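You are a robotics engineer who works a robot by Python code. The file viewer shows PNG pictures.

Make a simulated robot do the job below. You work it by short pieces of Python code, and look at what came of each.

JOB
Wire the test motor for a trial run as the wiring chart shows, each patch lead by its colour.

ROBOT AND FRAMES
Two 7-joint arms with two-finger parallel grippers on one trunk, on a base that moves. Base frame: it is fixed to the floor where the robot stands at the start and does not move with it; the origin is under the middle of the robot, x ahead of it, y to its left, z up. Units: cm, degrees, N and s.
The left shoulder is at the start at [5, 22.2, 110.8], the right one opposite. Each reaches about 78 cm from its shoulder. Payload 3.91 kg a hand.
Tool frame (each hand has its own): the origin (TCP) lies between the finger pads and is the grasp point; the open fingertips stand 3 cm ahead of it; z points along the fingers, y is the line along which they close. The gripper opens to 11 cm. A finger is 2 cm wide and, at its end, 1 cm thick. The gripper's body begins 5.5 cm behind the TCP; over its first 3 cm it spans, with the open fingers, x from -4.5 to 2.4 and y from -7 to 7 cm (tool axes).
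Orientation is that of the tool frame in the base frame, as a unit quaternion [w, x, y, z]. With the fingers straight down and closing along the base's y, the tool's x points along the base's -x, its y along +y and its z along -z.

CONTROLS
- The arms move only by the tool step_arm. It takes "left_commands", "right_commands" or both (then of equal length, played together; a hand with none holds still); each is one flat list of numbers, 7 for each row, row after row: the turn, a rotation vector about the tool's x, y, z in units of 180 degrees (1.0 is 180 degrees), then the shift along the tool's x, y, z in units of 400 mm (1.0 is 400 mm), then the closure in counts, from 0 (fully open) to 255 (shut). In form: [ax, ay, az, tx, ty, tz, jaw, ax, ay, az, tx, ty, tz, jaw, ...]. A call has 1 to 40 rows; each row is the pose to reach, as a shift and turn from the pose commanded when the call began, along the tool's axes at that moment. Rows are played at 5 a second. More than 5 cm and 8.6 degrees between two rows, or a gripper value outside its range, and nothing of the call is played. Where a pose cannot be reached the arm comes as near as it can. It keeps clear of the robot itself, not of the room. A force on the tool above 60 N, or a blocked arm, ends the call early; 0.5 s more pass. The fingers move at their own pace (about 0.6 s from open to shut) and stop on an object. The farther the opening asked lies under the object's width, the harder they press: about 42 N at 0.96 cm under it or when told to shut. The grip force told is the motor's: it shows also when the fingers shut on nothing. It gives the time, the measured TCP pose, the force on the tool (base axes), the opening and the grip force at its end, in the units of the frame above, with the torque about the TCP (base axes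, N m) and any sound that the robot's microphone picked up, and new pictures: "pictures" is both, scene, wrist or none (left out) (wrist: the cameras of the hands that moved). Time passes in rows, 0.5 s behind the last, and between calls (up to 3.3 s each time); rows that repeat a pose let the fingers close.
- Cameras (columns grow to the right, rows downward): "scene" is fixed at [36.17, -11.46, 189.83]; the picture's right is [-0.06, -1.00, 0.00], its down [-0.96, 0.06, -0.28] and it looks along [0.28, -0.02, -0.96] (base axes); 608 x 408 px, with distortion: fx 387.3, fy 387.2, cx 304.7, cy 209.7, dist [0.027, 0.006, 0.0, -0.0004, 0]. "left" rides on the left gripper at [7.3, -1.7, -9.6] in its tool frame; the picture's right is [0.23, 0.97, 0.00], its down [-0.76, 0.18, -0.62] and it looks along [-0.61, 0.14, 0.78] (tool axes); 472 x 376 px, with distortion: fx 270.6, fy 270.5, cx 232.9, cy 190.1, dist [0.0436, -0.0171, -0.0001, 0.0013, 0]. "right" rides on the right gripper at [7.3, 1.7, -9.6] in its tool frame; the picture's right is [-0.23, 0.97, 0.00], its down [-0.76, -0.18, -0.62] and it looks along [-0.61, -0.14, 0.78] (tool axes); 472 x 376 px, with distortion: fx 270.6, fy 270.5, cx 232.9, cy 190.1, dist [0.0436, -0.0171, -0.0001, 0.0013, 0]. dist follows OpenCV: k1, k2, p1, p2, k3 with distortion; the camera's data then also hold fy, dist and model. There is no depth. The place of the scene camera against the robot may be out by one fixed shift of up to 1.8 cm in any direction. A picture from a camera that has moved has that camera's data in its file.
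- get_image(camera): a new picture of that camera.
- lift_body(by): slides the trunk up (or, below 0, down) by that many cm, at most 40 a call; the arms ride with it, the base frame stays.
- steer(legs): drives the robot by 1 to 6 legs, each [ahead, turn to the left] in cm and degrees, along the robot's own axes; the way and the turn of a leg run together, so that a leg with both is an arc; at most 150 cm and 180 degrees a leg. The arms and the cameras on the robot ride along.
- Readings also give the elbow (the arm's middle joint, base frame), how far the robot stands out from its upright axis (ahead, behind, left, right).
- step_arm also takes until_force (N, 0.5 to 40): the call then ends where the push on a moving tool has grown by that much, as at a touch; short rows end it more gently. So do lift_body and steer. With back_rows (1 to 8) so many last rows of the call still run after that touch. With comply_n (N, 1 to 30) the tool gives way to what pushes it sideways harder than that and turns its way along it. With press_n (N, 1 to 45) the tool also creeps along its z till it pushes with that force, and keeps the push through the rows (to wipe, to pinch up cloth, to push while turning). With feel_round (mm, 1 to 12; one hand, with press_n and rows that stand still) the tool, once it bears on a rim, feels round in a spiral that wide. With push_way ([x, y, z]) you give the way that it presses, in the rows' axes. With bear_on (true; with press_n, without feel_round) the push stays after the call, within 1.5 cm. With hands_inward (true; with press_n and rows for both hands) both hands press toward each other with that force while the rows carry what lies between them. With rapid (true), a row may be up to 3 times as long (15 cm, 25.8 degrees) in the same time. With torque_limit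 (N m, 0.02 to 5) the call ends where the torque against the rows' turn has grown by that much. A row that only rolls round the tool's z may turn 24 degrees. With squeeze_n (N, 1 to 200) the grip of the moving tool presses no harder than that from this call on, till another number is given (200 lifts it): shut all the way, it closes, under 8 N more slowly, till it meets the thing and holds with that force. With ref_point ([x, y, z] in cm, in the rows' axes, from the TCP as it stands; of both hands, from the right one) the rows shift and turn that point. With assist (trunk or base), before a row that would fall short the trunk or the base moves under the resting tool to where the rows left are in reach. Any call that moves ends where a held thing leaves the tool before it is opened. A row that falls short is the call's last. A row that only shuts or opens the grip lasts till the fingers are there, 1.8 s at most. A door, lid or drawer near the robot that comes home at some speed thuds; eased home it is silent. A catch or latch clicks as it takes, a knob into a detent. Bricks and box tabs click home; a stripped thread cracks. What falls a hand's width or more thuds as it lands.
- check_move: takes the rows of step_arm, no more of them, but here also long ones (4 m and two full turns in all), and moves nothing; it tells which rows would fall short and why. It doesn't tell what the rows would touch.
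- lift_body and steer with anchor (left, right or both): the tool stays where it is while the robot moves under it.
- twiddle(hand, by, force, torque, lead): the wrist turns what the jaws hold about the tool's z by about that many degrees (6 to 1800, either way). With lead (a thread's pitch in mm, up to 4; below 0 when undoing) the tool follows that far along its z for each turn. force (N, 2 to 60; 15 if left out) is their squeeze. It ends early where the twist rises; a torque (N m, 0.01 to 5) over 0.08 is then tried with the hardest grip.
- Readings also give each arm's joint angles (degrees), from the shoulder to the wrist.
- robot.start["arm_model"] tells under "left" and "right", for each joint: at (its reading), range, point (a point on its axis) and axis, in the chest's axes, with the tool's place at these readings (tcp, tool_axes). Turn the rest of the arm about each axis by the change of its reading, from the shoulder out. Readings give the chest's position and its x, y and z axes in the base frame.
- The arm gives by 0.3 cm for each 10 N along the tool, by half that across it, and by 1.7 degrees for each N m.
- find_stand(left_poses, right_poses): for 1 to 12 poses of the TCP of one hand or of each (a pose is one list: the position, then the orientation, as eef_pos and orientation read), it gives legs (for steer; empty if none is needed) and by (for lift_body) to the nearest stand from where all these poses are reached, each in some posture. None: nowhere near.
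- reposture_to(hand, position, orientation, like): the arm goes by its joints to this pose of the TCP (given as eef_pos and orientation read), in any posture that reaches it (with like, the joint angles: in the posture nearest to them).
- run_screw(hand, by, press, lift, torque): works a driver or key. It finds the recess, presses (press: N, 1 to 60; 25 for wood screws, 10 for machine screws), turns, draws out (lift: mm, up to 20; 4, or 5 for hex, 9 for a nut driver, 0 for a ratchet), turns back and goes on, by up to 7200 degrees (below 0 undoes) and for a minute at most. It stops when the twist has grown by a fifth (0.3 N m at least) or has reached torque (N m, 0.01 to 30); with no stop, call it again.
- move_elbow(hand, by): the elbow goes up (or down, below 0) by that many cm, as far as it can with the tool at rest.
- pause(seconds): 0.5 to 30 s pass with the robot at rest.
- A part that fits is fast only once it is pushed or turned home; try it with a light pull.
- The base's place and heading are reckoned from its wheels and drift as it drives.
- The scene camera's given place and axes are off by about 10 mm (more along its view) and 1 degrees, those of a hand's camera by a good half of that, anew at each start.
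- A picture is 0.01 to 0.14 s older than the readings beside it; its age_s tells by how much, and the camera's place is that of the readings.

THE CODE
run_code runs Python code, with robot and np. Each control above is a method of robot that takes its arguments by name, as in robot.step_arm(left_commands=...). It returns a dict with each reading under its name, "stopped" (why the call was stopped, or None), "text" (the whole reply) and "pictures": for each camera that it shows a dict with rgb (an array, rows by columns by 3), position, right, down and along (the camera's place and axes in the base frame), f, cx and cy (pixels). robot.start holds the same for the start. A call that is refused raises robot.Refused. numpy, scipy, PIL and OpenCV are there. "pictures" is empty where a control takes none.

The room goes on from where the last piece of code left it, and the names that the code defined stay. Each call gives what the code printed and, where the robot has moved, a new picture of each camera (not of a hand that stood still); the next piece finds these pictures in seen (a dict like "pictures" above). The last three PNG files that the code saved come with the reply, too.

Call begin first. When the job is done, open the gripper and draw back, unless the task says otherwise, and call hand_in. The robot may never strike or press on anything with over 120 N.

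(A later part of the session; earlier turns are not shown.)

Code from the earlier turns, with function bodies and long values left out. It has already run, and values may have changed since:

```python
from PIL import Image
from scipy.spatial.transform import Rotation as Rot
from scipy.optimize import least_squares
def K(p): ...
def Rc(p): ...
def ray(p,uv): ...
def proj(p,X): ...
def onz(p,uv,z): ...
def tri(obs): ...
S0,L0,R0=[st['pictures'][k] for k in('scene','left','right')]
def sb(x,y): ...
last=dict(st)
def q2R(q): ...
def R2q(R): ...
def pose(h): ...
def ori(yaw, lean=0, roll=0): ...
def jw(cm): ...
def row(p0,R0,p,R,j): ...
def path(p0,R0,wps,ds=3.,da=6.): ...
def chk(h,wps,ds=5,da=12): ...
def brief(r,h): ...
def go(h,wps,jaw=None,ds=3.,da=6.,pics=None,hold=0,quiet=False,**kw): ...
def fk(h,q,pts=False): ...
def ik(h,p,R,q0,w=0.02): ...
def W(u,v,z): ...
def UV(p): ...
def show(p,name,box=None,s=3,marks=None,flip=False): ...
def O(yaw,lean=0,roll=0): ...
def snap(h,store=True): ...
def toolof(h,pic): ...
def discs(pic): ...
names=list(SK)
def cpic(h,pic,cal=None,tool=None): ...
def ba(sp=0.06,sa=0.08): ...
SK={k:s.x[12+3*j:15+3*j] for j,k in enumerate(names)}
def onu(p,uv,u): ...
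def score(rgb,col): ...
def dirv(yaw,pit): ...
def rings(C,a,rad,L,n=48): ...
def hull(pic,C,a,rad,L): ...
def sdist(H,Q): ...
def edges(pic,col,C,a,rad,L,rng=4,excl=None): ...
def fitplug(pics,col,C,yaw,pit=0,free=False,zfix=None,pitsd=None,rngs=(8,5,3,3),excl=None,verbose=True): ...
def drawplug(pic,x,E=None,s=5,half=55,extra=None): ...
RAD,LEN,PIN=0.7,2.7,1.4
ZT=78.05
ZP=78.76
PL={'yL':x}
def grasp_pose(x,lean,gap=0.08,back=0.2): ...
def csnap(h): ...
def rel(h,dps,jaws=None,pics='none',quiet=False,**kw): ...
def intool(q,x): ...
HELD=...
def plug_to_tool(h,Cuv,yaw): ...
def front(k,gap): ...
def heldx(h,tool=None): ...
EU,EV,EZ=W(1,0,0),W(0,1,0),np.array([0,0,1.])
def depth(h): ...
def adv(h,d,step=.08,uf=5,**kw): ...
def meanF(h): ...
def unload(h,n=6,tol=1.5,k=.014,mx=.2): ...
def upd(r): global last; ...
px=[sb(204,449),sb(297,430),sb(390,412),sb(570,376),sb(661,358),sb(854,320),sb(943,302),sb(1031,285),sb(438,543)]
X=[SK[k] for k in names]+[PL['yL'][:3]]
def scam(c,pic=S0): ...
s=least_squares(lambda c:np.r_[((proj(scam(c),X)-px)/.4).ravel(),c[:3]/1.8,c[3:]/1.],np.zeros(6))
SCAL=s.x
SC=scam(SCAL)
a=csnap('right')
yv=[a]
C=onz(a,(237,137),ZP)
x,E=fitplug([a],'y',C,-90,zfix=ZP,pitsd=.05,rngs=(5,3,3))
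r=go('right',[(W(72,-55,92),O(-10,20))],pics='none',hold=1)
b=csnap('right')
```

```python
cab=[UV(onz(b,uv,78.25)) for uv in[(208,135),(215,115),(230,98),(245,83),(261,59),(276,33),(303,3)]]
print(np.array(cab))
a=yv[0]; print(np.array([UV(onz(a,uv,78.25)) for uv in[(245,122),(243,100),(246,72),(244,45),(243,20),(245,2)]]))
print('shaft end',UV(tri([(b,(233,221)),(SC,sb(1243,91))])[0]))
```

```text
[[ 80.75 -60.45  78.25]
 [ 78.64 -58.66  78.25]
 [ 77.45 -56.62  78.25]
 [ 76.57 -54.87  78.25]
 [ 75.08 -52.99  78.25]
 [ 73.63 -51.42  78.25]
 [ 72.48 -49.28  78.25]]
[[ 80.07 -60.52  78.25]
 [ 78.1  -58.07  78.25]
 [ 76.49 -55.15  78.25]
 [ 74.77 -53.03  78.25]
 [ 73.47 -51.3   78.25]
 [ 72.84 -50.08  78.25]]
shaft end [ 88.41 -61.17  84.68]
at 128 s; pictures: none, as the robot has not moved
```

```python
def boxpts(lo,hi,n=7): return np.array(np.meshgrid(*[np.linspace(a,b,n) for a,b in zip(lo,hi)])).reshape(3,-1).T
def handpts(h,w=4.2):
    sy=1.7 if h=='right' else -1.7
    return dict(body=boxpts((-4.5,-7,-8.5),(2.4,7,-5.5),15),wrist=boxpts((-4.5,-5,-20),(4.5,5,-8.5)),cam=boxpts((4.5,sy-2.5,-13),(10,sy+2.5,-7.5)),
      fing=np.vstack([boxpts((-1,s*w/2,-5.5),(1,s*(w/2+1.5),2.),5) for s in(1,-1)]))
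OB=dict(panel=((78.5,-5.1,70),(92,14.4,91.4)),cap=((78.5,-22.8,70),(88,-10,88.5)),mbox=((78.5,-47.5,70),(84,-29,88.5)),wall=((0,-90,0),(200,-68.5,200)))
def clear(h,p,R,w=4.2):
    out=[]
    for n,P in handpts(h,w).items():
        Q=UV((p+P@R.T).T).T; ds={}
        for k,(lo,hi) in OB.items():
            d=np.maximum(np.array(lo)-Q,Q-np.array(hi)); ds[k]=(np.linalg.norm(np.maximum(d,0),axis=1)+np.minimum(d.max(1),0)).min()
        d=np.c_[np.hypot(Q[:,0]-88.4,Q[:,2]-84.7)-5.3,np.abs(Q[:,1]+41.5)-16.5]; ds['motor']=(np.linalg.norm(np.maximum(d,0),axis=1)+np.minimum(d.max(1),0)).min()
        k=min(ds,key=ds.get); out.append('%s-%s %.1f'%(n,k,ds[k]))
    return out
def cable_pose(u,v,yaw,lean,gap=.05):
    R=O(yaw,lean); corner=W(u,v,ZT+gap)-dirv(yaw,0)*.4; return corner-R@np.array([1,0,3.]),R
for u,v,y,l in[(76.5,-55,-25,30),(75,-53,-25,30),(75,-53,-35,30),(77.4,-56.6,-25,25),(77.4,-56.6,-35,30),(76.5,-55,-20,25)]:
    p,R=cable_pose(u,v,y,l); print(u,v,y,l,clear('right',p,R,3),chk('right',[(p,R)]))
```

```text
76.5 -55 -25 30 ['body-mbox 0.6', 'wrist-mbox 3.3', 'cam-mbox 8.1', 'fing-mbox 4.6'] every row is in reach
75 -53 -25 30 ['body-mbox 0.4', 'wrist-mbox 3.5', 'cam-mbox 9.6', 'fing-mbox 3.5'] every row is in reach
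75 -53 -35 30 ['body-mbox -0.3', 'wrist-mbox 3.0', 'cam-mbox 8.2', 'fing-mbox 3.5'] every row is in reach
77.4 -56.6 -25 25 ['body-mbox 1.7', 'wrist-mbox 3.9', 'cam-mbox 6.9', 'fing-motor 4.8'] every row is in reach
77.4 -56.6 -35 30 ['body-mbox 1.1', 'wrist-mbox 3.2', 'cam-mbox 5.8', 'fing-motor 4.5'] every row is in reach
76.5 -55 -20 25 ['body-mbox 0.7', 'wrist-mbox 3.4', 'cam-mbox 8.1', 'fing-mbox 4.7'] every row is in reach
at 128 s; pictures: scene
```

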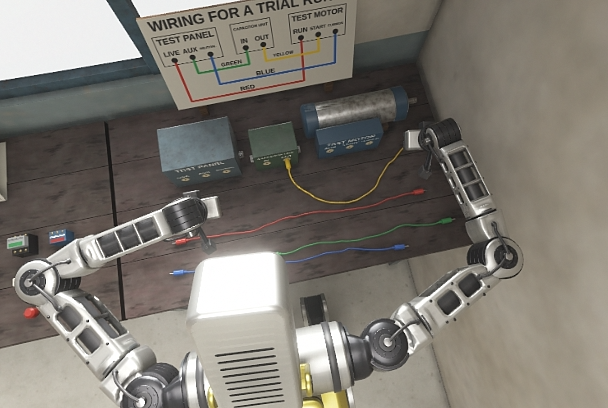

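```python
for u,v,y,l in[(77.6,-57,-30,15),(77.6,-57,-30,20),(77.6,-57,-35,20)]:
    p,R=cable_pose(u,v,y,l); print(u,v,y,l,clear('right',p,R,3),chk('right',[(p,R)]))
p,R=cable_pose(77.6,-57,-30,20)
r=go('right',[(p+[0,0,10],R)],jaw=jw(3),pics='none')
r=go('right',[(p+[0,0,.9],R)],ds=1,until_force=4,pics='none',hold=1)
if not r['stopped']: r=go('right',[(p+[0,0,-.5],R)],ds=.1,until_force=3,pics='none')
print(p)
```

```text
77.6 -57 -30 15 ['body-motor 0.5', 'wrist-motor 3.6', 'cam-mbox 5.1', 'fing-motor 3.9'] every row is in reach
77.6 -57 -30 20 ['body-motor 1.3', 'wrist-mbox 3.8', 'cam-mbox 5.6', 'fing-motor 4.1'] every row is in reach
77.6 -57 -35 20 ['body-motor 0.9', 'wrist-mbox 3.3', 'cam-mbox 4.8', 'fing-motor 3.9'] every row is in reach
right pos [ 85.41 -43.51  91.39] F [-0.5, 0.0, 0.0] w 2.97 g 0.0 J [82.3, 56.3, -76.9, 61.5, -107.8, 77.1, -145.6] elb [50.68, -45.5, 107.44] stopped None
   err [0.06 0.01 0.13] ang 0.5
right pos [ 85.36 -43.64  82.11] F [-0.3, -0.6, 0.0] w 2.97 g 0.2 J [74.4, 54.3, -82.4, 57.7, -106.6, 64.2, -145.0] elb [51.31, -44.82, 104.67] stopped None
   err [ 0.01 -0.12 -0.05] ang 0.3
right pos [ 85.3  -43.56  81.19] F [-0.3, -0.1, 0.7] w 2.97 g 0.0 J [73.4, 53.9, -82.5, 57.4, -106.8, 63.1, -144.6] elb [50.98, -44.96, 104.27] stopped stopped in row 13 (right hand): the force on the tool changed by as much as was asked; the commanded pose now lies on the row's line, as far along as the tool got
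   err [-0.05 -0.04  0.43] ang 0.3
[ 85.35 -43.52  81.26]
at 136 s; pictures: scene, right
```

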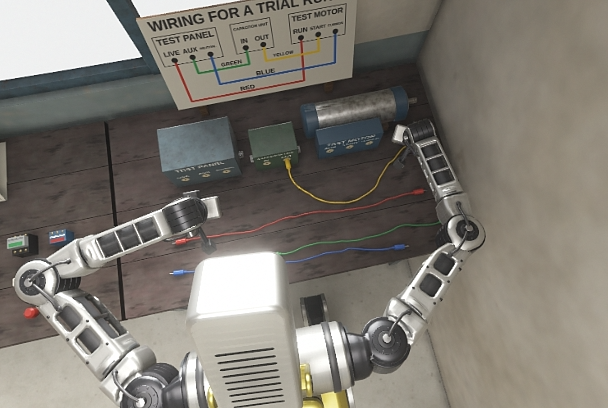

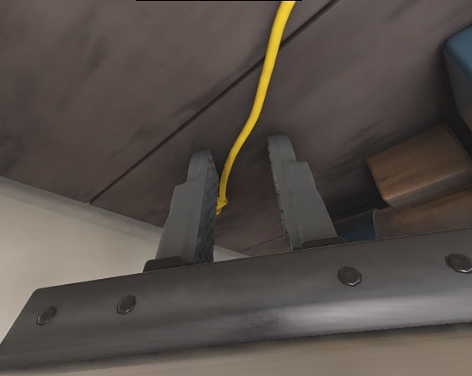

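```python
r=rel('right',[[0,0,.02]]*9,[jw(2.2),jw(1.5),jw(1),jw(.7),jw(.5),jw(.3),255,255,255],squeeze_n=12)
p0,R0=pose('right')
if r['right_gripper_width']>0.1:
    r=go('right',[(p0+W(-1,0,1.2),R0),(p0+W(-10,4,1.5),O(-40,20)),(p0+W(-11,5,.4),O(-40,20))],ds=.8,pics='none',until_force=6)
```

```text
right uv [ 77.11 -56.76  81.19] Fuv [-0.16  0.23 -0.1 ] M [0.01, 0.0, -0.01] w 0.32 g 13.0 None
right pos [ 73.63 -40.31  81.53] F [-0.4, -0.2, -0.5] w 0.32 g 13.6 J [69.6, 72.6, -84.1, 97.3, -116.9, 69.6, -110.8] elb [43.73, -50.79, 106.2] stopped None
   err [ 0.01  0.07 -0.06] ang 0.4
at 145 s; pictures: scene, right
```

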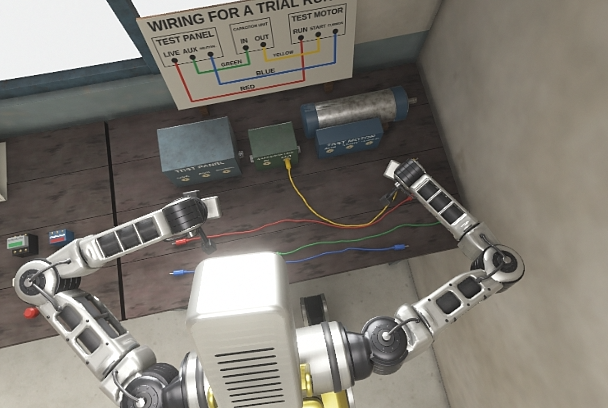

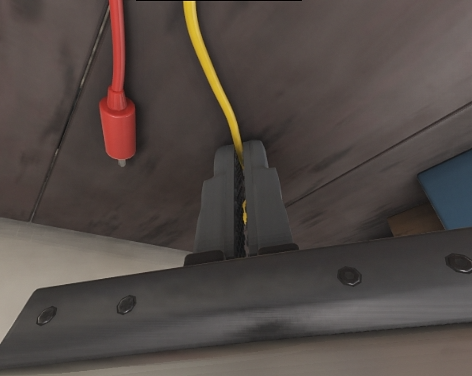

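```python
r=rel('right',[[0,0,0]]*4,[jw(.6),jw(1.2),jw(3),jw(3)],squeeze_n=200)
r=go('right',[(pose('right')[0]+[0,0,5],O(-40,20)),(W(70,-57,92),O(-60,12))],jaw=jw(4.2),ds=2,pics='none',hold=1)
a=csnap('right')
```

```text
right uv [ 66.14 -51.71  81.52] Fuv [ 0.59 -0.1   0.3 ] M [0.02, -0.02, -0.01] w 2.91 g 0.0 None
right pos [ 78.33 -45.01  92.  ] F [0.5, -0.3, -0.2] w 4.12 g 0.0 J [82.0, 64.2, -75.9, 73.3, -105.9, 90.8, -113.7] elb [47.76, -48.11, 108.14] stopped None
   err [ 0.03 -0.09  0.  ] ang 0.4
at 148 s; pictures: scene, right
```

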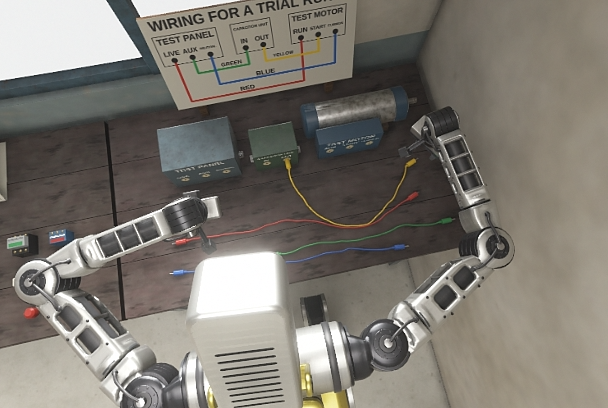

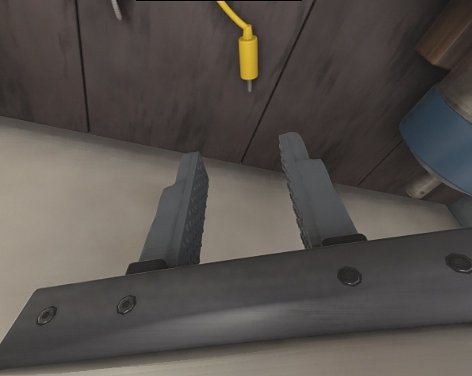

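```python
def locate(pic,col,uvc,uvtip):
    C=onz(pic,uvc,ZP); t=UV(onz(pic,uvtip,ZP)-C); x,E=fitplug([pic],col,C,np.degrees(np.arctan2(t[1],t[0])),zfix=ZP,pitsd=.05,rngs=(5,3,3)); return x
def approach(h,col,x,lean,op=3.8):
    pg,Rg=grasp_pose(x,lean); print(clear(h,pg,Rg,op))
    r=go(h,[(pg+[0,0,6],Rg)],jaw=jw(op),ds=2,pics='none',hold=1)
    a=csnap(h); x,E=fitplug([a],col,x[:3],x[3],zfix=ZP,pitsd=.05,rngs=(6,4,3))
    pg,Rg=grasp_pose(x,lean)
    r=go(h,[(pg+[0,0,.8],Rg)],ds=1.0,until_force=4,pics='none',hold=1)
    if not r['stopped']: r=go(h,[(pg+[0,0,-.5],Rg)],ds=.1,until_force=3,pics='none')
    print('touch z',pose(h)[0][2],'plan',pg[2])
    b=csnap(h); x2,E2=fitplug([b],col,x[:3],x[3],zfix=ZP,pitsd=.05,rngs=(6,4,3)); print('in tool',intool(b,x2))
    Image.fromarray(np.hstack([drawplug(a,x,E[0],6),drawplug(b,x2,E2[0],6)])).save(h+'.png')
    return b,x2
x=locate(a,'y',(248,57),(250,92))
b,x=approach('right','y',x,12)
```

```text
plug y [ 71.45 -56.52  78.76] yaw -67.8 pit -0.0 r 0.70 L 2.70 n [54] rms 0.36
['body-mbox 3.1', 'wrist-mbox 5.0', 'cam-mbox 5.8', 'fing-mbox 7.1']
right pos [ 79.23 -43.63  87.41] F [0.2, 0.2, 0.3] w 3.83 g 0.0 J [77.4, 60.2, -77.5, 70.4, -108.1, 86.6, -103.7] elb [49.13, -46.92, 106.43] stopped None
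   err [-0.04 -0.05  0.14] ang 0.1
plug y [ 71.35 -56.41  78.75] yaw -68.0 pit -0.0 r 0.70 L 2.70 n [58] rms 0.40
right pos [ 79.26 -43.56  81.98] F [-1.3, 0.1, -0.5] w 3.83 g 0.2 J [73.5, 59.1, -81.6, 68.7, -107.8, 78.7, -101.8] elb [49.54, -46.77, 104.94] stopped None
   err [ 0.1  -0.07 -0.09] ang 0.3
right pos [ 79.25 -43.47  81.12] F [0.2, 0.3, -0.6] w 3.86 g 0.4 J [72.6, 58.8, -81.7, 68.2, -108.0, 77.7, -101.8] elb [49.3, -46.61, 104.84] stopped stopped in row 12 (right hand): the force on the tool changed by as much as was asked; the commanded pose now lies on the row's line, as far along as the tool got
   err [0.09 0.02 0.35] ang 0.3
touch z 81.12 plan 81.27235449301917
plug y [ 71.46 -56.29  78.74] yaw -67.7 pit -0.0 r 0.70 L 2.70 n [64] rms 0.26
in tool (array([-0.24,  0.  ,  2.57]), array([-0.98,  0.01,  0.21]))
at 155 s; pictures: scene, right, right.png
```

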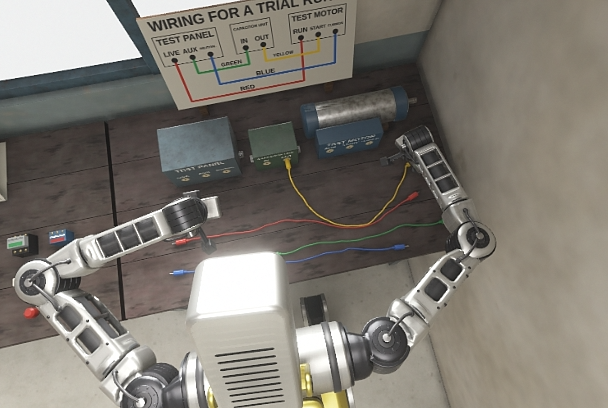

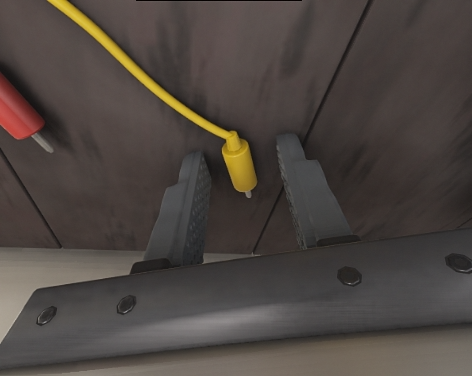

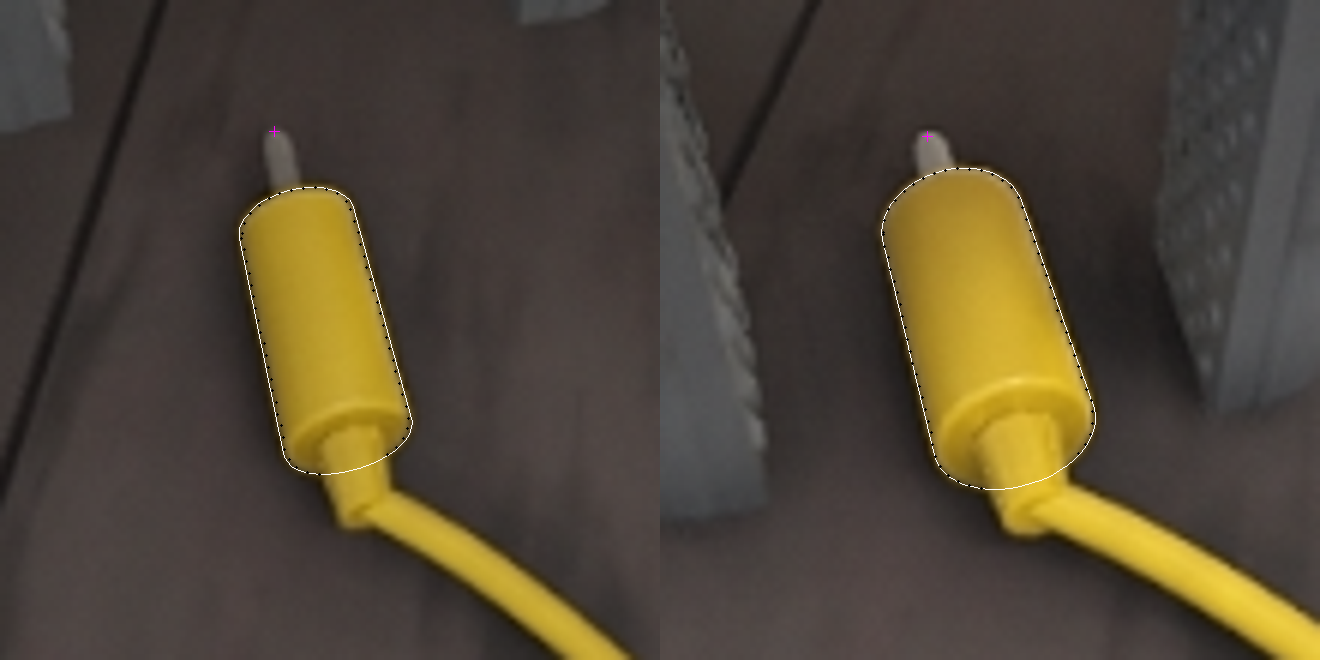

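```python
Y0={'left':.07,'right':0.}
def grab(h,col,b,x):
    c,av=intool(b,x); c=c.copy(); c[1]=Y0[h]; lean=float(np.degrees(np.arcsin(av[2])))
    HELD[h]=dict(c=c,a=np.array([-np.cos(np.radians(lean)),0,np.sin(np.radians(lean))]),lean=lean,col=col)
    r=rel(h,[[0,0,.03]]*5,[jw(3),jw(2),jw(1.5),255,255]); print(HELD[h])
def look(h,k=None,name='a.png'):
    a=csnap(h); xh=heldx(h,a['tool']); print('plug at',UV(xh[:3]),xh[3:5], '' if k is None else UV(SK[k]))
    Image.fromarray(drawplug(a,xh,None,8,55,[SK[k]] if k else None)).save(name); return a
grab('right','y',b,x)
r=go('right',[plug_to_tool('right',(70.5,-55.5,84.5),-65)],ds=1.5,pics='none',until_force=8)
r=go('right',[plug_to_tool('right',(71,-46,85),-30),plug_to_tool('right',front('START',3),0)],ds=1.2,da=4,pics='none',hold=1)
print(clear('right',*plug_to_tool('right',front('START',-1.4),0),1.4))
r=go('right',[plug_to_tool('right',front('START',.8),0)],ds=.5,pics='none',hold=1,until_force=5)
a=look('right','START')
```

```text
right uv [ 71.09 -55.67  81.11] Fuv [0.11 0.08 0.3 ] M [-0.02, 0.01, -0.04] w 1.23 g 41.9 None
{'c': array([-0.24,  0.  ,  2.57]), 'a': array([-0.98,  0.  ,  0.21]), 'lean': 12.1779221530307, 'col': 'y'}
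right pos [ 78.28 -42.89  86.9 ] F [0.0, 0.0, 0.0] w 1.23 g 42.4 J [77.9, 62.3, -79.5, 75.0, -106.6, 85.5, -103.4] elb [48.4, -47.73, 106.5] stopped None
   err [ 0.16 -0.17 -0.06] ang 0.6
right pos [ 76.99 -26.03  85.5 ] F [0.3, -0.2, -1.0] w 1.23 g 41.8 J [75.8, 55.0, -80.6, 91.7, -105.6, 78.1, -144.5] elb [51.01, -45.24, 105.44] stopped None
   err [-0.24  0.1   0.08] ang 0.6
['body-mbox 2.9', 'wrist-mbox 5.9', 'cam-mbox 8.7', 'fing-mbox 0.7']
right pos [ 79.37 -25.71  85.36] F [-0.1, -0.7, -0.1] w 1.23 g 42.5 J [76.4, 51.0, -80.2, 84.1, -104.6, 77.9, -148.3] elb [52.25, -43.58, 105.18] stopped None
   err [-0.03  0.06 -0.06] ang 0.3
plug at [ 75.08 -38.22  82.87] [ 0.05 -0.12] [ 78.52 -38.28  82.96]
at 164 s; pictures: scene, right, a.png
```

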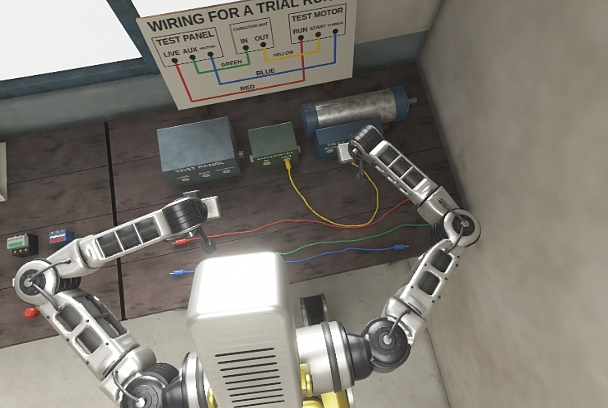

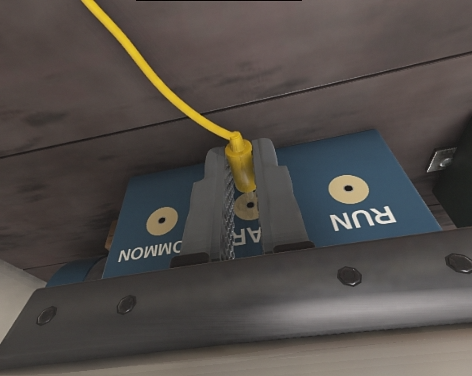

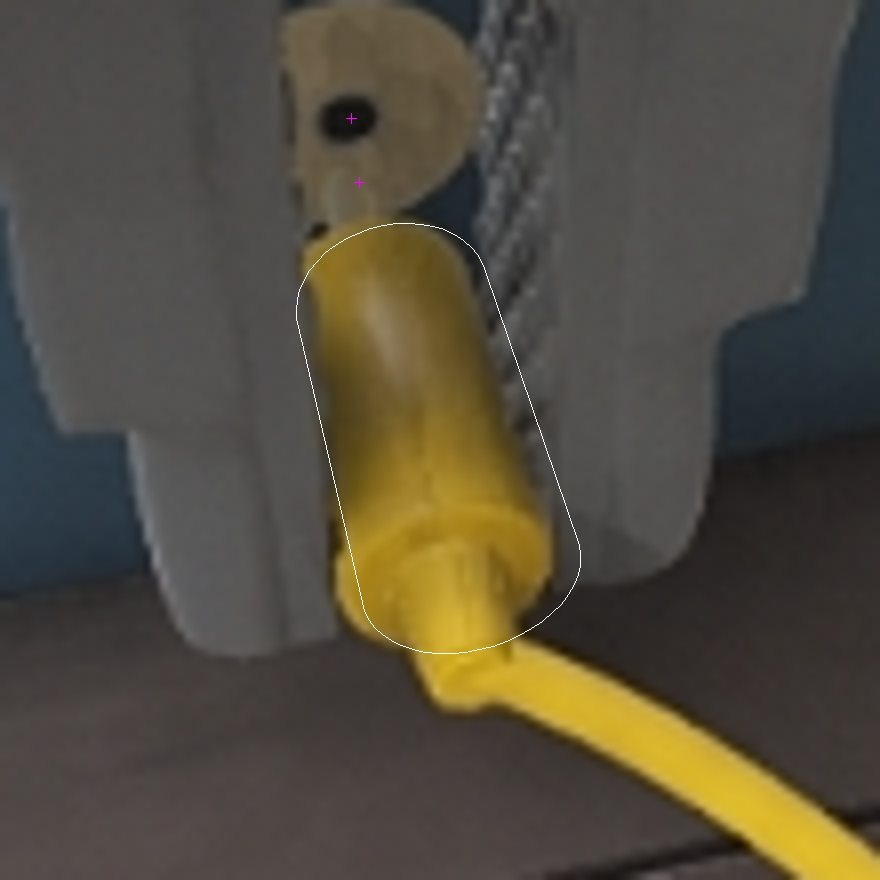

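```python
Y0['right']=.1; HELD['right']['c'][1]=.1
def align(h,k,a,dv=0,dz=0):
    xh=heldx(h,a['tool']); t1=UV(xh[:3]+dirv(xh[3],xh[4])*(LEN/2+PIN))
    xh=heldx(h); t2=UV(xh[:3]+dirv(xh[3],xh[4])*(LEN/2+PIN))
    e=UV(SK[k])-(.6*t1+.4*t2)+[0,dv,dz]; print('err',e); e[0]=0
    rel(h,[W(*e)]*3)
def enter(h):
    r=adv(h,.55-depth(h),uf=5)
    if r['stopped'] and depth(h)<.4:
        F=meanF(h); d=np.clip(F*.05,-.08,.08); d[0]=0; rel(h,[W(*d)]*2)
        r=adv(h,.65-depth(h),step=.06,uf=8)
    return depth(h)
align('right','START',a)
print(enter('right'))
a=look('right','START')
```

```text
err [ 0.75 -0.17  0.08]
right uv [ 74.26 -38.47  85.48] Fuv [-0.59  0.1   0.4 ] M [0.0, -0.02, 0.03] w 1.23 g 41.5 None
right uv [ 75.42 -38.39  85.49] Fuv [-4.52  0.23  0.2 ] M [-0.01, 0.09, 0.05] w 1.23 g 41.9 None
   depth 0.43 []
0.4252300651000809
plug at [ 76.17 -38.38  83.  ] [ 0.01 -0.43] [ 78.52 -38.28  82.96]
at 169 s; pictures: scene, right, a.png
```

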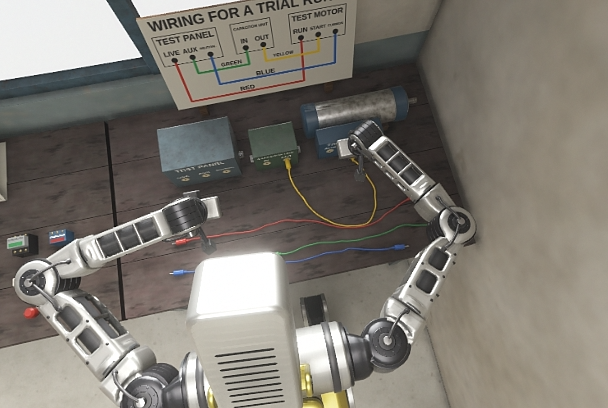

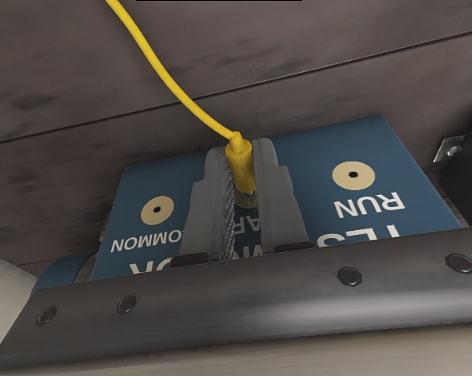

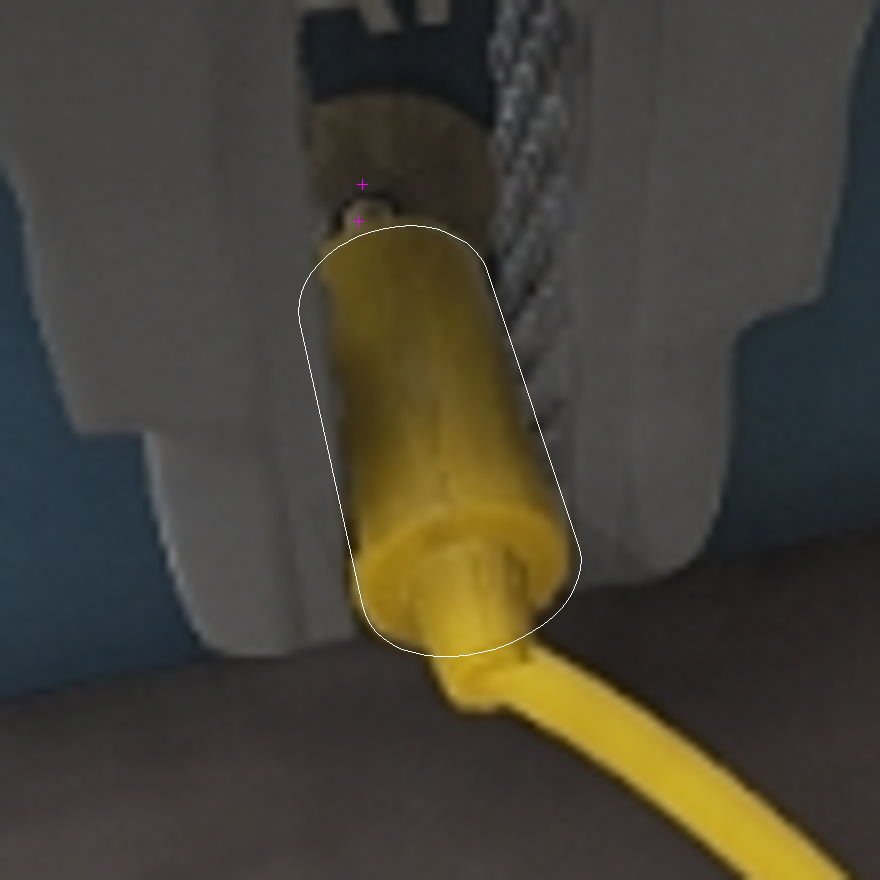

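```python
def seat(h,fmax=18):
    snap_=False
    for i in range(10):
        F=meanF(h); d=np.clip(F*.012,-.06,.06); d[0]=0
        st_=.4 if depth(h)<.7 and F[0]>-10 else .22
        n=int(st_/.055); rows=[W(*d)*min(1,(i+1)/2)+EU*st_*(i+1)/n for i in range(n)]; rows+=[rows[-1]]*3
        r=rel(h,rows,until_force=16); print('   depth %.2f'%depth(h),meanF(h))
        snap_|='snap' in r['text']
        if meanF(h)[0]<-fmax or r['stopped']: break
    return snap_
print(seat('right'))
a=look('right','START')
```

```text
right uv [ 75.72 -38.58  85.48] Fuv [-5.31  0.36  0.7 ] M [0.01, 0.1, 0.03] w 1.23 g 41.5 None
   depth 0.72 [-5.56 -0.02  0.28]
right uv [ 75.78 -38.57  85.49] Fuv [-7.74 -0.86  0.6 ] M [-0.08, 0.15, -0.02] w 1.23 g 42.9 None
   depth 0.76 [-7.64 -0.22  0.91]
right uv [ 75.95 -38.48  85.47] Fuv [-11.13   0.1    0.6 ] M [-0.05, 0.23, -0.01] w 1.23 g 42.0 None
   depth 0.93 [-11.95   0.2    1.33]
   >> ['heard: snap']
right uv [ 76.35 -38.47  85.38] Fuv [-9.27  0.3   0.4 ] M [-0.03, 0.17, -0.03] w 1.23 g 42.2 None
   depth 1.34 [-8.94 -0.27  1.09]
right uv [ 76.31 -38.42  85.56] Fuv [-14.04   0.88   0.4 ] M [-0.02, 0.25, 0.02] w 1.23 g 41.8 None
   depth 1.28 [-12.65   0.71   1.33]
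right uv [ 76.33 -38.41  85.57] Fuv [-19.56  -1.25   2.3 ] M [-0.07, 0.3, 0.01] w 1.23 g 41.9 None
   depth 1.29 [-18.71  -0.57   2.  ]
True
plug at [ 77.04 -38.31  83.01] [ 0.03 -1.24] [ 78.52 -38.28  82.96]
at 179 s; pictures: scene, right, a.png
```

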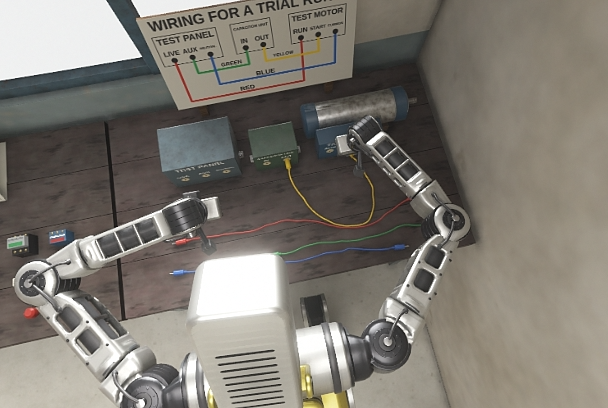

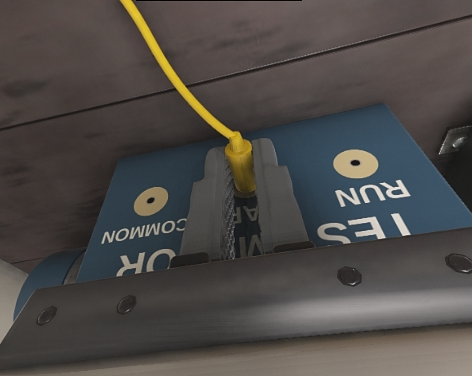

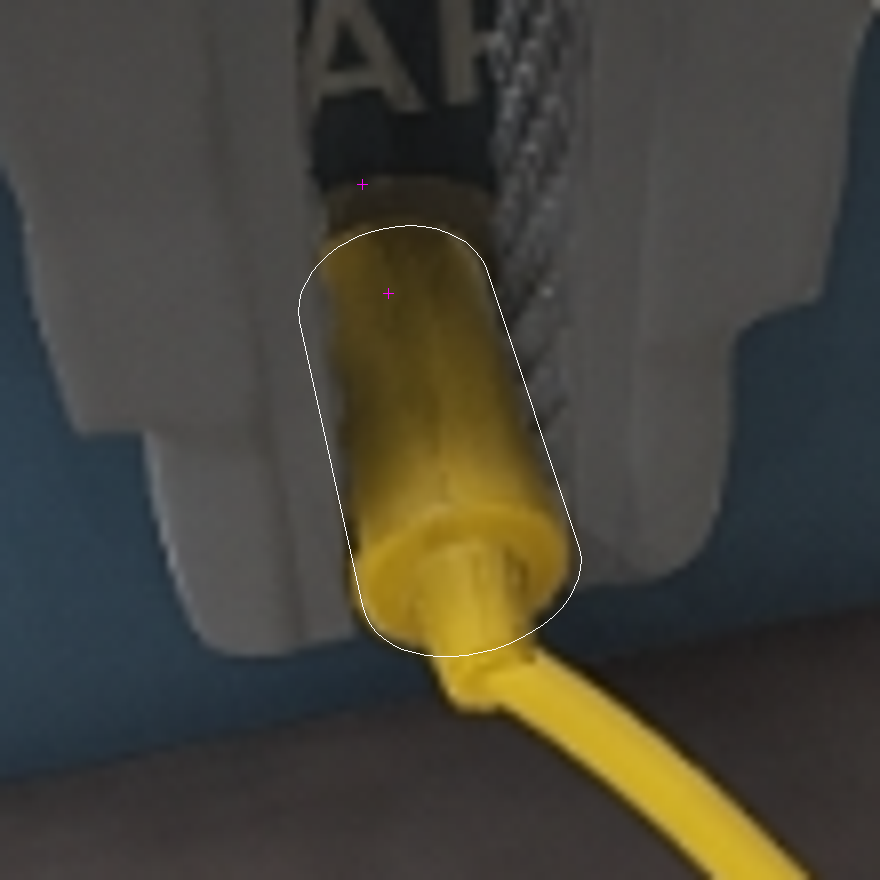

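```python
def release(h,k):
    unload(h,7,tol=2.,k=.02,mx=.25)
    rel(h,[[0,0,0]]*4,[jw(1.6),jw(2.2),jw(3.2),jw(3.2)])
    rel(h,[-EU*.4+EZ*.4,-EU*.8+EZ*1.2,-EU*1.2+EZ*2.5,-EU*1.5+EZ*3.5,-EU*1.5+EZ*3.5])
    a=csnap(h); s=UV(SK[k])
    x,E=fitplug([a],HELD[h]['col'],W(77.15,s[1],s[2]),0,zfix=s[2],pitsd=.05,rngs=(4,3,3))
    Image.fromarray(drawplug(a,x,E[0],6,45,[SK[k]])).save('seated.png')
release('right','START')
r=go('right',[(W(72,-38,94),O(0,12)),(W(58,-36,98),O(-20,0))],jaw=0,pics='none',hold=1)
a=csnap('right'); show(a,'a.png',(0,0,472,240),3,flip=True);
```

```text
right uv [ 76.32 -38.42  85.57] Fuv [-12.55   0.74  -1.3 ] M [0.0, 0.3, 0.05] w 1.23 g 42.3 None
right uv [ 76.3  -38.42  85.55] Fuv [-5.7  -0.79 -2.2 ] M [-0.03, 0.15, -0.03] w 1.23 g 42.0 None
right uv [ 76.29 -38.41  85.53] Fuv [-2.98  0.39 -0.8 ] M [0.0, 0.06, -0.02] w 1.23 g 42.6 None
right uv [ 76.29 -38.41  85.53] Fuv [-2.38 -0.32 -1.  ] M [-0.04, 0.09, 0.01] w 1.23 g 42.5 None
right uv [ 76.28 -38.41  85.52] Fuv [-0.87 -0.36 -0.5 ] M [0.0, 0.04, -0.01] w 1.23 g 41.7 None
right uv [ 76.29 -38.41  85.53] Fuv [ 0.89  0.46 -0.5 ] M [0.01, 0.0, 0.0] w 3.15 g 0.1 None
right uv [ 74.86 -38.54  88.97] Fuv [-0.4   0.67 -0.3 ] M [0.03, -0.03, 0.01] w 3.15 g 0.1 None
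plug y [ 77.24 -38.32  82.96] yaw -1.9 pit 0.0 r 0.70 L 2.70 n [51] rms 1.87
right pos [ 63.04 -26.03  98.02] F [0.3, -0.8, -0.6] w 10.96 g 0.1 J [86.9, 66.1, -71.2, 116.9, -84.0, 104.7, -110.3] elb [46.81, -48.92, 109.32] stopped None
   err [-0.02  0.11  0.02] ang 0.4
at 188 s; pictures: scene, right, seated.png, a.png
```

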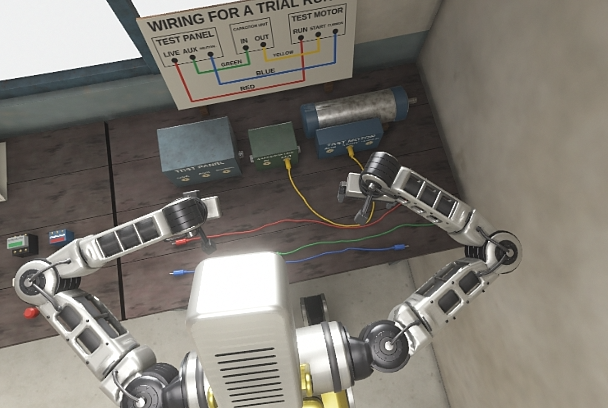

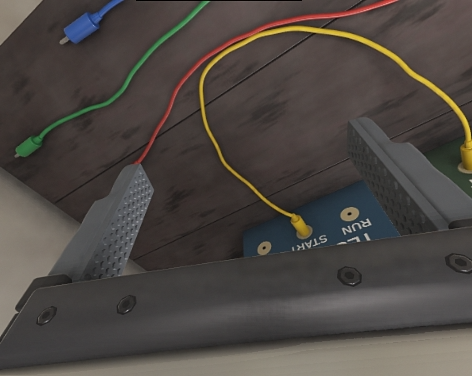

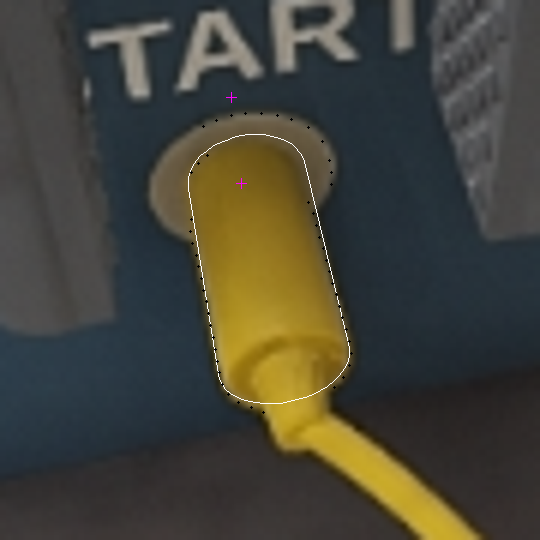

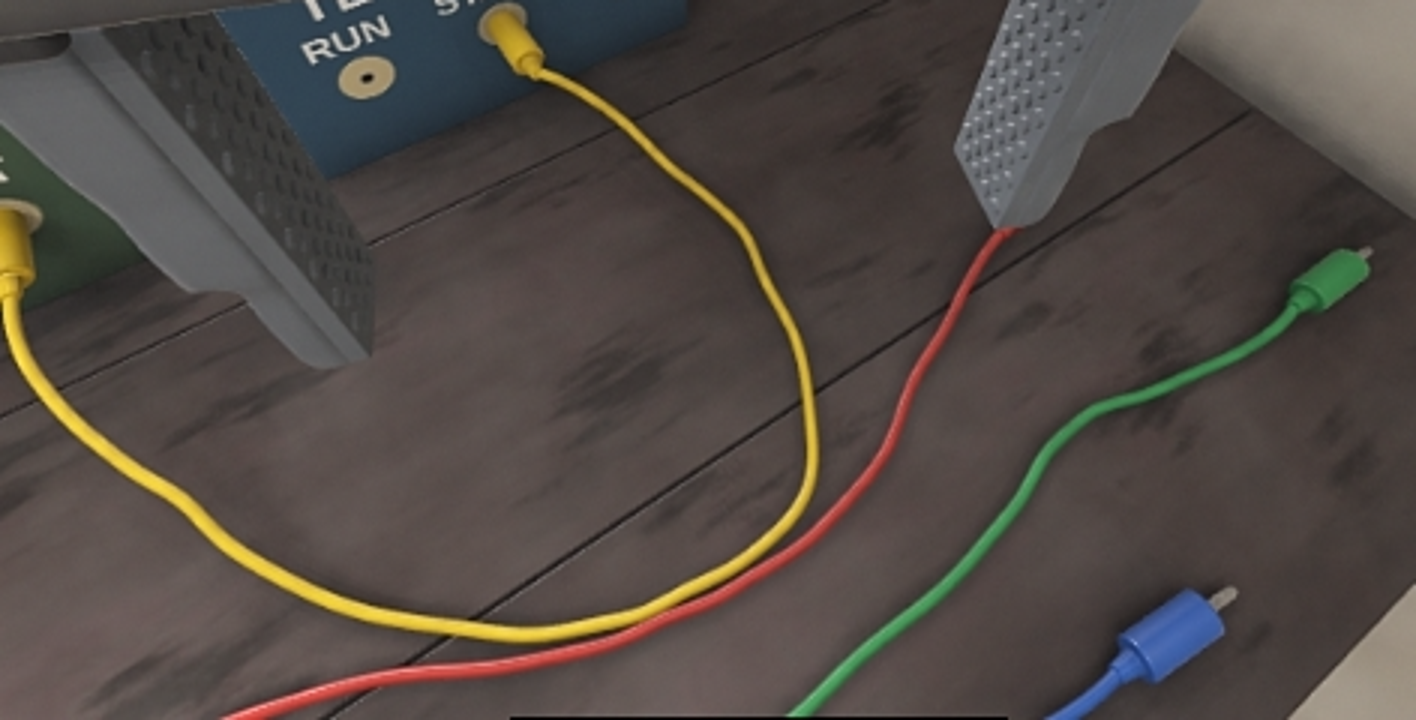

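```python
cR=onz(SC,(412,198),ZP); print(UV(cR))
r=go('right',[(cR+W(-1,2.5,11),O(-70,12))],jaw=jw(3.8),pics='none',hold=1); print(r['stands out'])
r=go('left',[(W(61.7,13,91),O(90,19))],jaw=jw(3.8),pics='none',hold=1)
for l in(15,19,22):
    R=O(0,l); p=W(77.15,10.6,83)-R@np.array([-.2,0,2.65]); print(l,clear('left',p,R,3.2))
```

```text
[ 60.27 -53.47  78.76]
right pos [ 66.72 -40.75  89.61] F [-0.7, 0.3, 0.0] w 3.74 g 0.1 J [75.1, 80.9, -76.0, 108.8, -104.0, 91.6, -83.9] elb [40.48, -52.37, 108.1] stopped None
   err [-0.02 -0.05 -0.15] ang 0.4
[45.0, 29.3, 45.4, 57.4]
left pos [58.68 22.88 90.97] F [0.0, 0.4, 0.0] w 3.78 g 0.0 J [86.4, 42.4, -86.8, 111.7, -98.7, 109.5, -20.5] elb [43.92, 40.99, 108.17] stopped None
   err [-0.1   0.06 -0.03] ang 0.3
15 ['body-panel 0.4', 'wrist-panel 3.5', 'cam-panel 8.5', 'fing-panel 0.7']
19 ['body-panel 0.7', 'wrist-panel 3.7', 'cam-panel 9.1', 'fing-panel 0.8']
22 ['body-panel 0.9', 'wrist-panel 3.9', 'cam-panel 9.5', 'fing-panel 0.9']
at 194 s; pictures: scene, right, left
```

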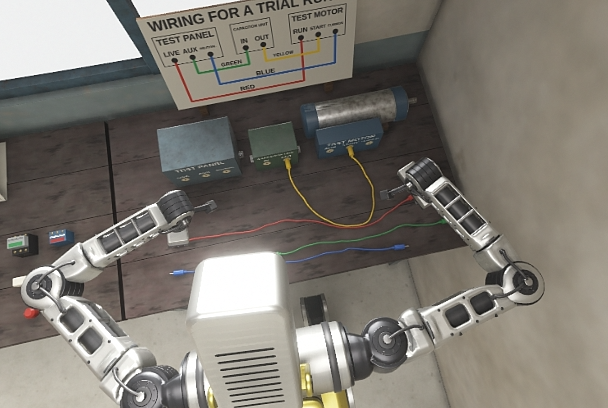

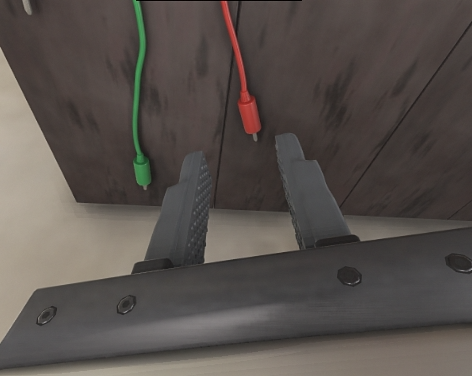

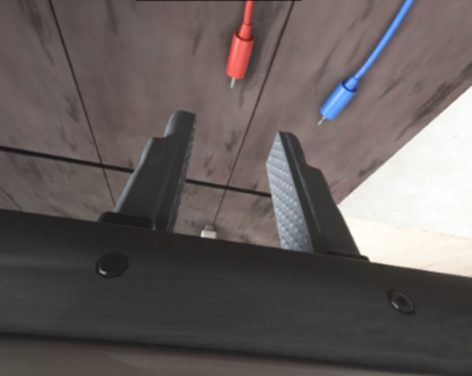

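```python
a=csnap('left'); xl=locate(a,'r',(239,57),(232,87)); PL['bL']=locate(a,'b',(338,101),(320,124))
a=csnap('right'); xr=locate(a,'r',(250,116),(256,141)); PL['gR']=locate(a,'g',(143,172),(145,190))
bl,xl=approach('left','r',xl,19)
br,xr=approach('right','r',xr,12); print(last['stands out'])
```

```text
plug r [61.47 15.3  78.76] yaw 89.7 pit -0.0 r 0.70 L 2.70 n [57] rms 0.25
plug b [52.8  17.1  78.76] yaw 83.8 pit 0.0 r 0.70 L 2.70 n [50] rms 0.56
plug r [ 60.99 -53.88  78.76] yaw -68.5 pit -0.0 r 0.70 L 2.70 n [47] rms 0.40
plug g [ 51.7  -61.16  78.76] yaw -91.7 pit -0.0 r 0.70 L 2.70 n [39] rms 0.45
['body-panel 10.0', 'wrist-panel 12.0', 'cam-panel 12.9', 'fing-panel 13.6']
left pos [58.38 23.94 87.41] F [0.1, 0.5, -0.1] w 3.78 g 0.0 J [82.6, 44.5, -89.4, 112.3, -103.6, 105.4, -22.0] elb [43.04, 41.75, 106.53] stopped None
   err [ 0.03 -0.05  0.12] ang 0.2
plug r [61.59 15.27 78.76] yaw 89.8 pit -0.0 r 0.70 L 2.70 n [64] rms 0.21
left pos [58.46 23.99 82.03] F [-0.3, 0.0, -0.6] w 3.78 g 0.1 J [79.2, 43.5, -95.4, 109.5, -108.8, 98.2, -21.5] elb [43.09, 41.28, 105.02] stopped None
   err [-0.01  0.01 -0.06] ang 0.2
left pos [58.53 23.93 81.16] F [0.2, 0.7, 0.1] w 3.78 g 0.1 J [79.6, 42.7, -97.4, 108.7, -109.2, 96.9, -21.0] elb [43.56, 41.25, 105.17] stopped stopped in row 13 (left hand): the force on the tool changed by as much as was asked; the commanded pose now lies on the row's line, as far along as the tool got
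   err [ 0.06 -0.05  0.37] ang 0.5
touch z 81.16 plan 81.29212388125511
plug r [61.57 15.27 78.76] yaw 89.7 pit -0.0 r 0.70 L 2.70 n [72] rms 0.72
in tool (array([-0.26,  0.22,  2.65]), array([-0.94,  0.  ,  0.33]))
['body-wall 9.7', 'wrist-wall 11.0', 'cam-mbox 16.0', 'fing-wall 12.8']
right pos [ 68.55 -42.76  87.19] F [0.6, -0.7, -0.2] w 3.74 g 0.0 J [72.3, 79.4, -76.9, 102.3, -106.0, 86.4, -89.5] elb [40.94, -52.55, 107.91] stopped None
   err [ 0.02 -0.1  -0.08] ang 0.3
plug r [ 61.12 -54.    78.76] yaw -68.1 pit -0.0 r 0.70 L 2.70 n [56] rms 0.38
right pos [ 68.8  -42.76  82.18] F [-0.1, -0.3, -0.1] w 3.74 g 0.0 J [66.9, 77.5, -79.6, 99.7, -109.2, 79.1, -88.6] elb [41.15, -51.99, 106.37] stopped None
   err [0.13 0.   0.11] ang 0.1
right pos [ 68.66 -42.67  81.33] F [-0.2, -0.3, 1.5] w 3.74 g 0.1 J [65.7, 77.2, -80.1, 99.4, -109.9, 77.7, -88.2] elb [41.51, -51.79, 106.41] stopped stopped in row 13 (right hand): the force on the tool changed by as much as was asked; the commanded pose now lies on the row's line, as far along as the tool got
   err [-0.01  0.09  0.56] ang 0.1
touch z 81.33 plan 81.27235449301917
plug r [ 61.18 -53.75  78.72] yaw -67.9 pit -0.0 r 0.67 L 2.70 n [65] rms 0.31
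in tool (array([-0.12, -0.04,  2.43]), array([-0.98,  0.  ,  0.21]))
[46.7, 29.3, 47.2, 56.7]
at 207 s; pictures: scene, right, left, left.png, right.png
```

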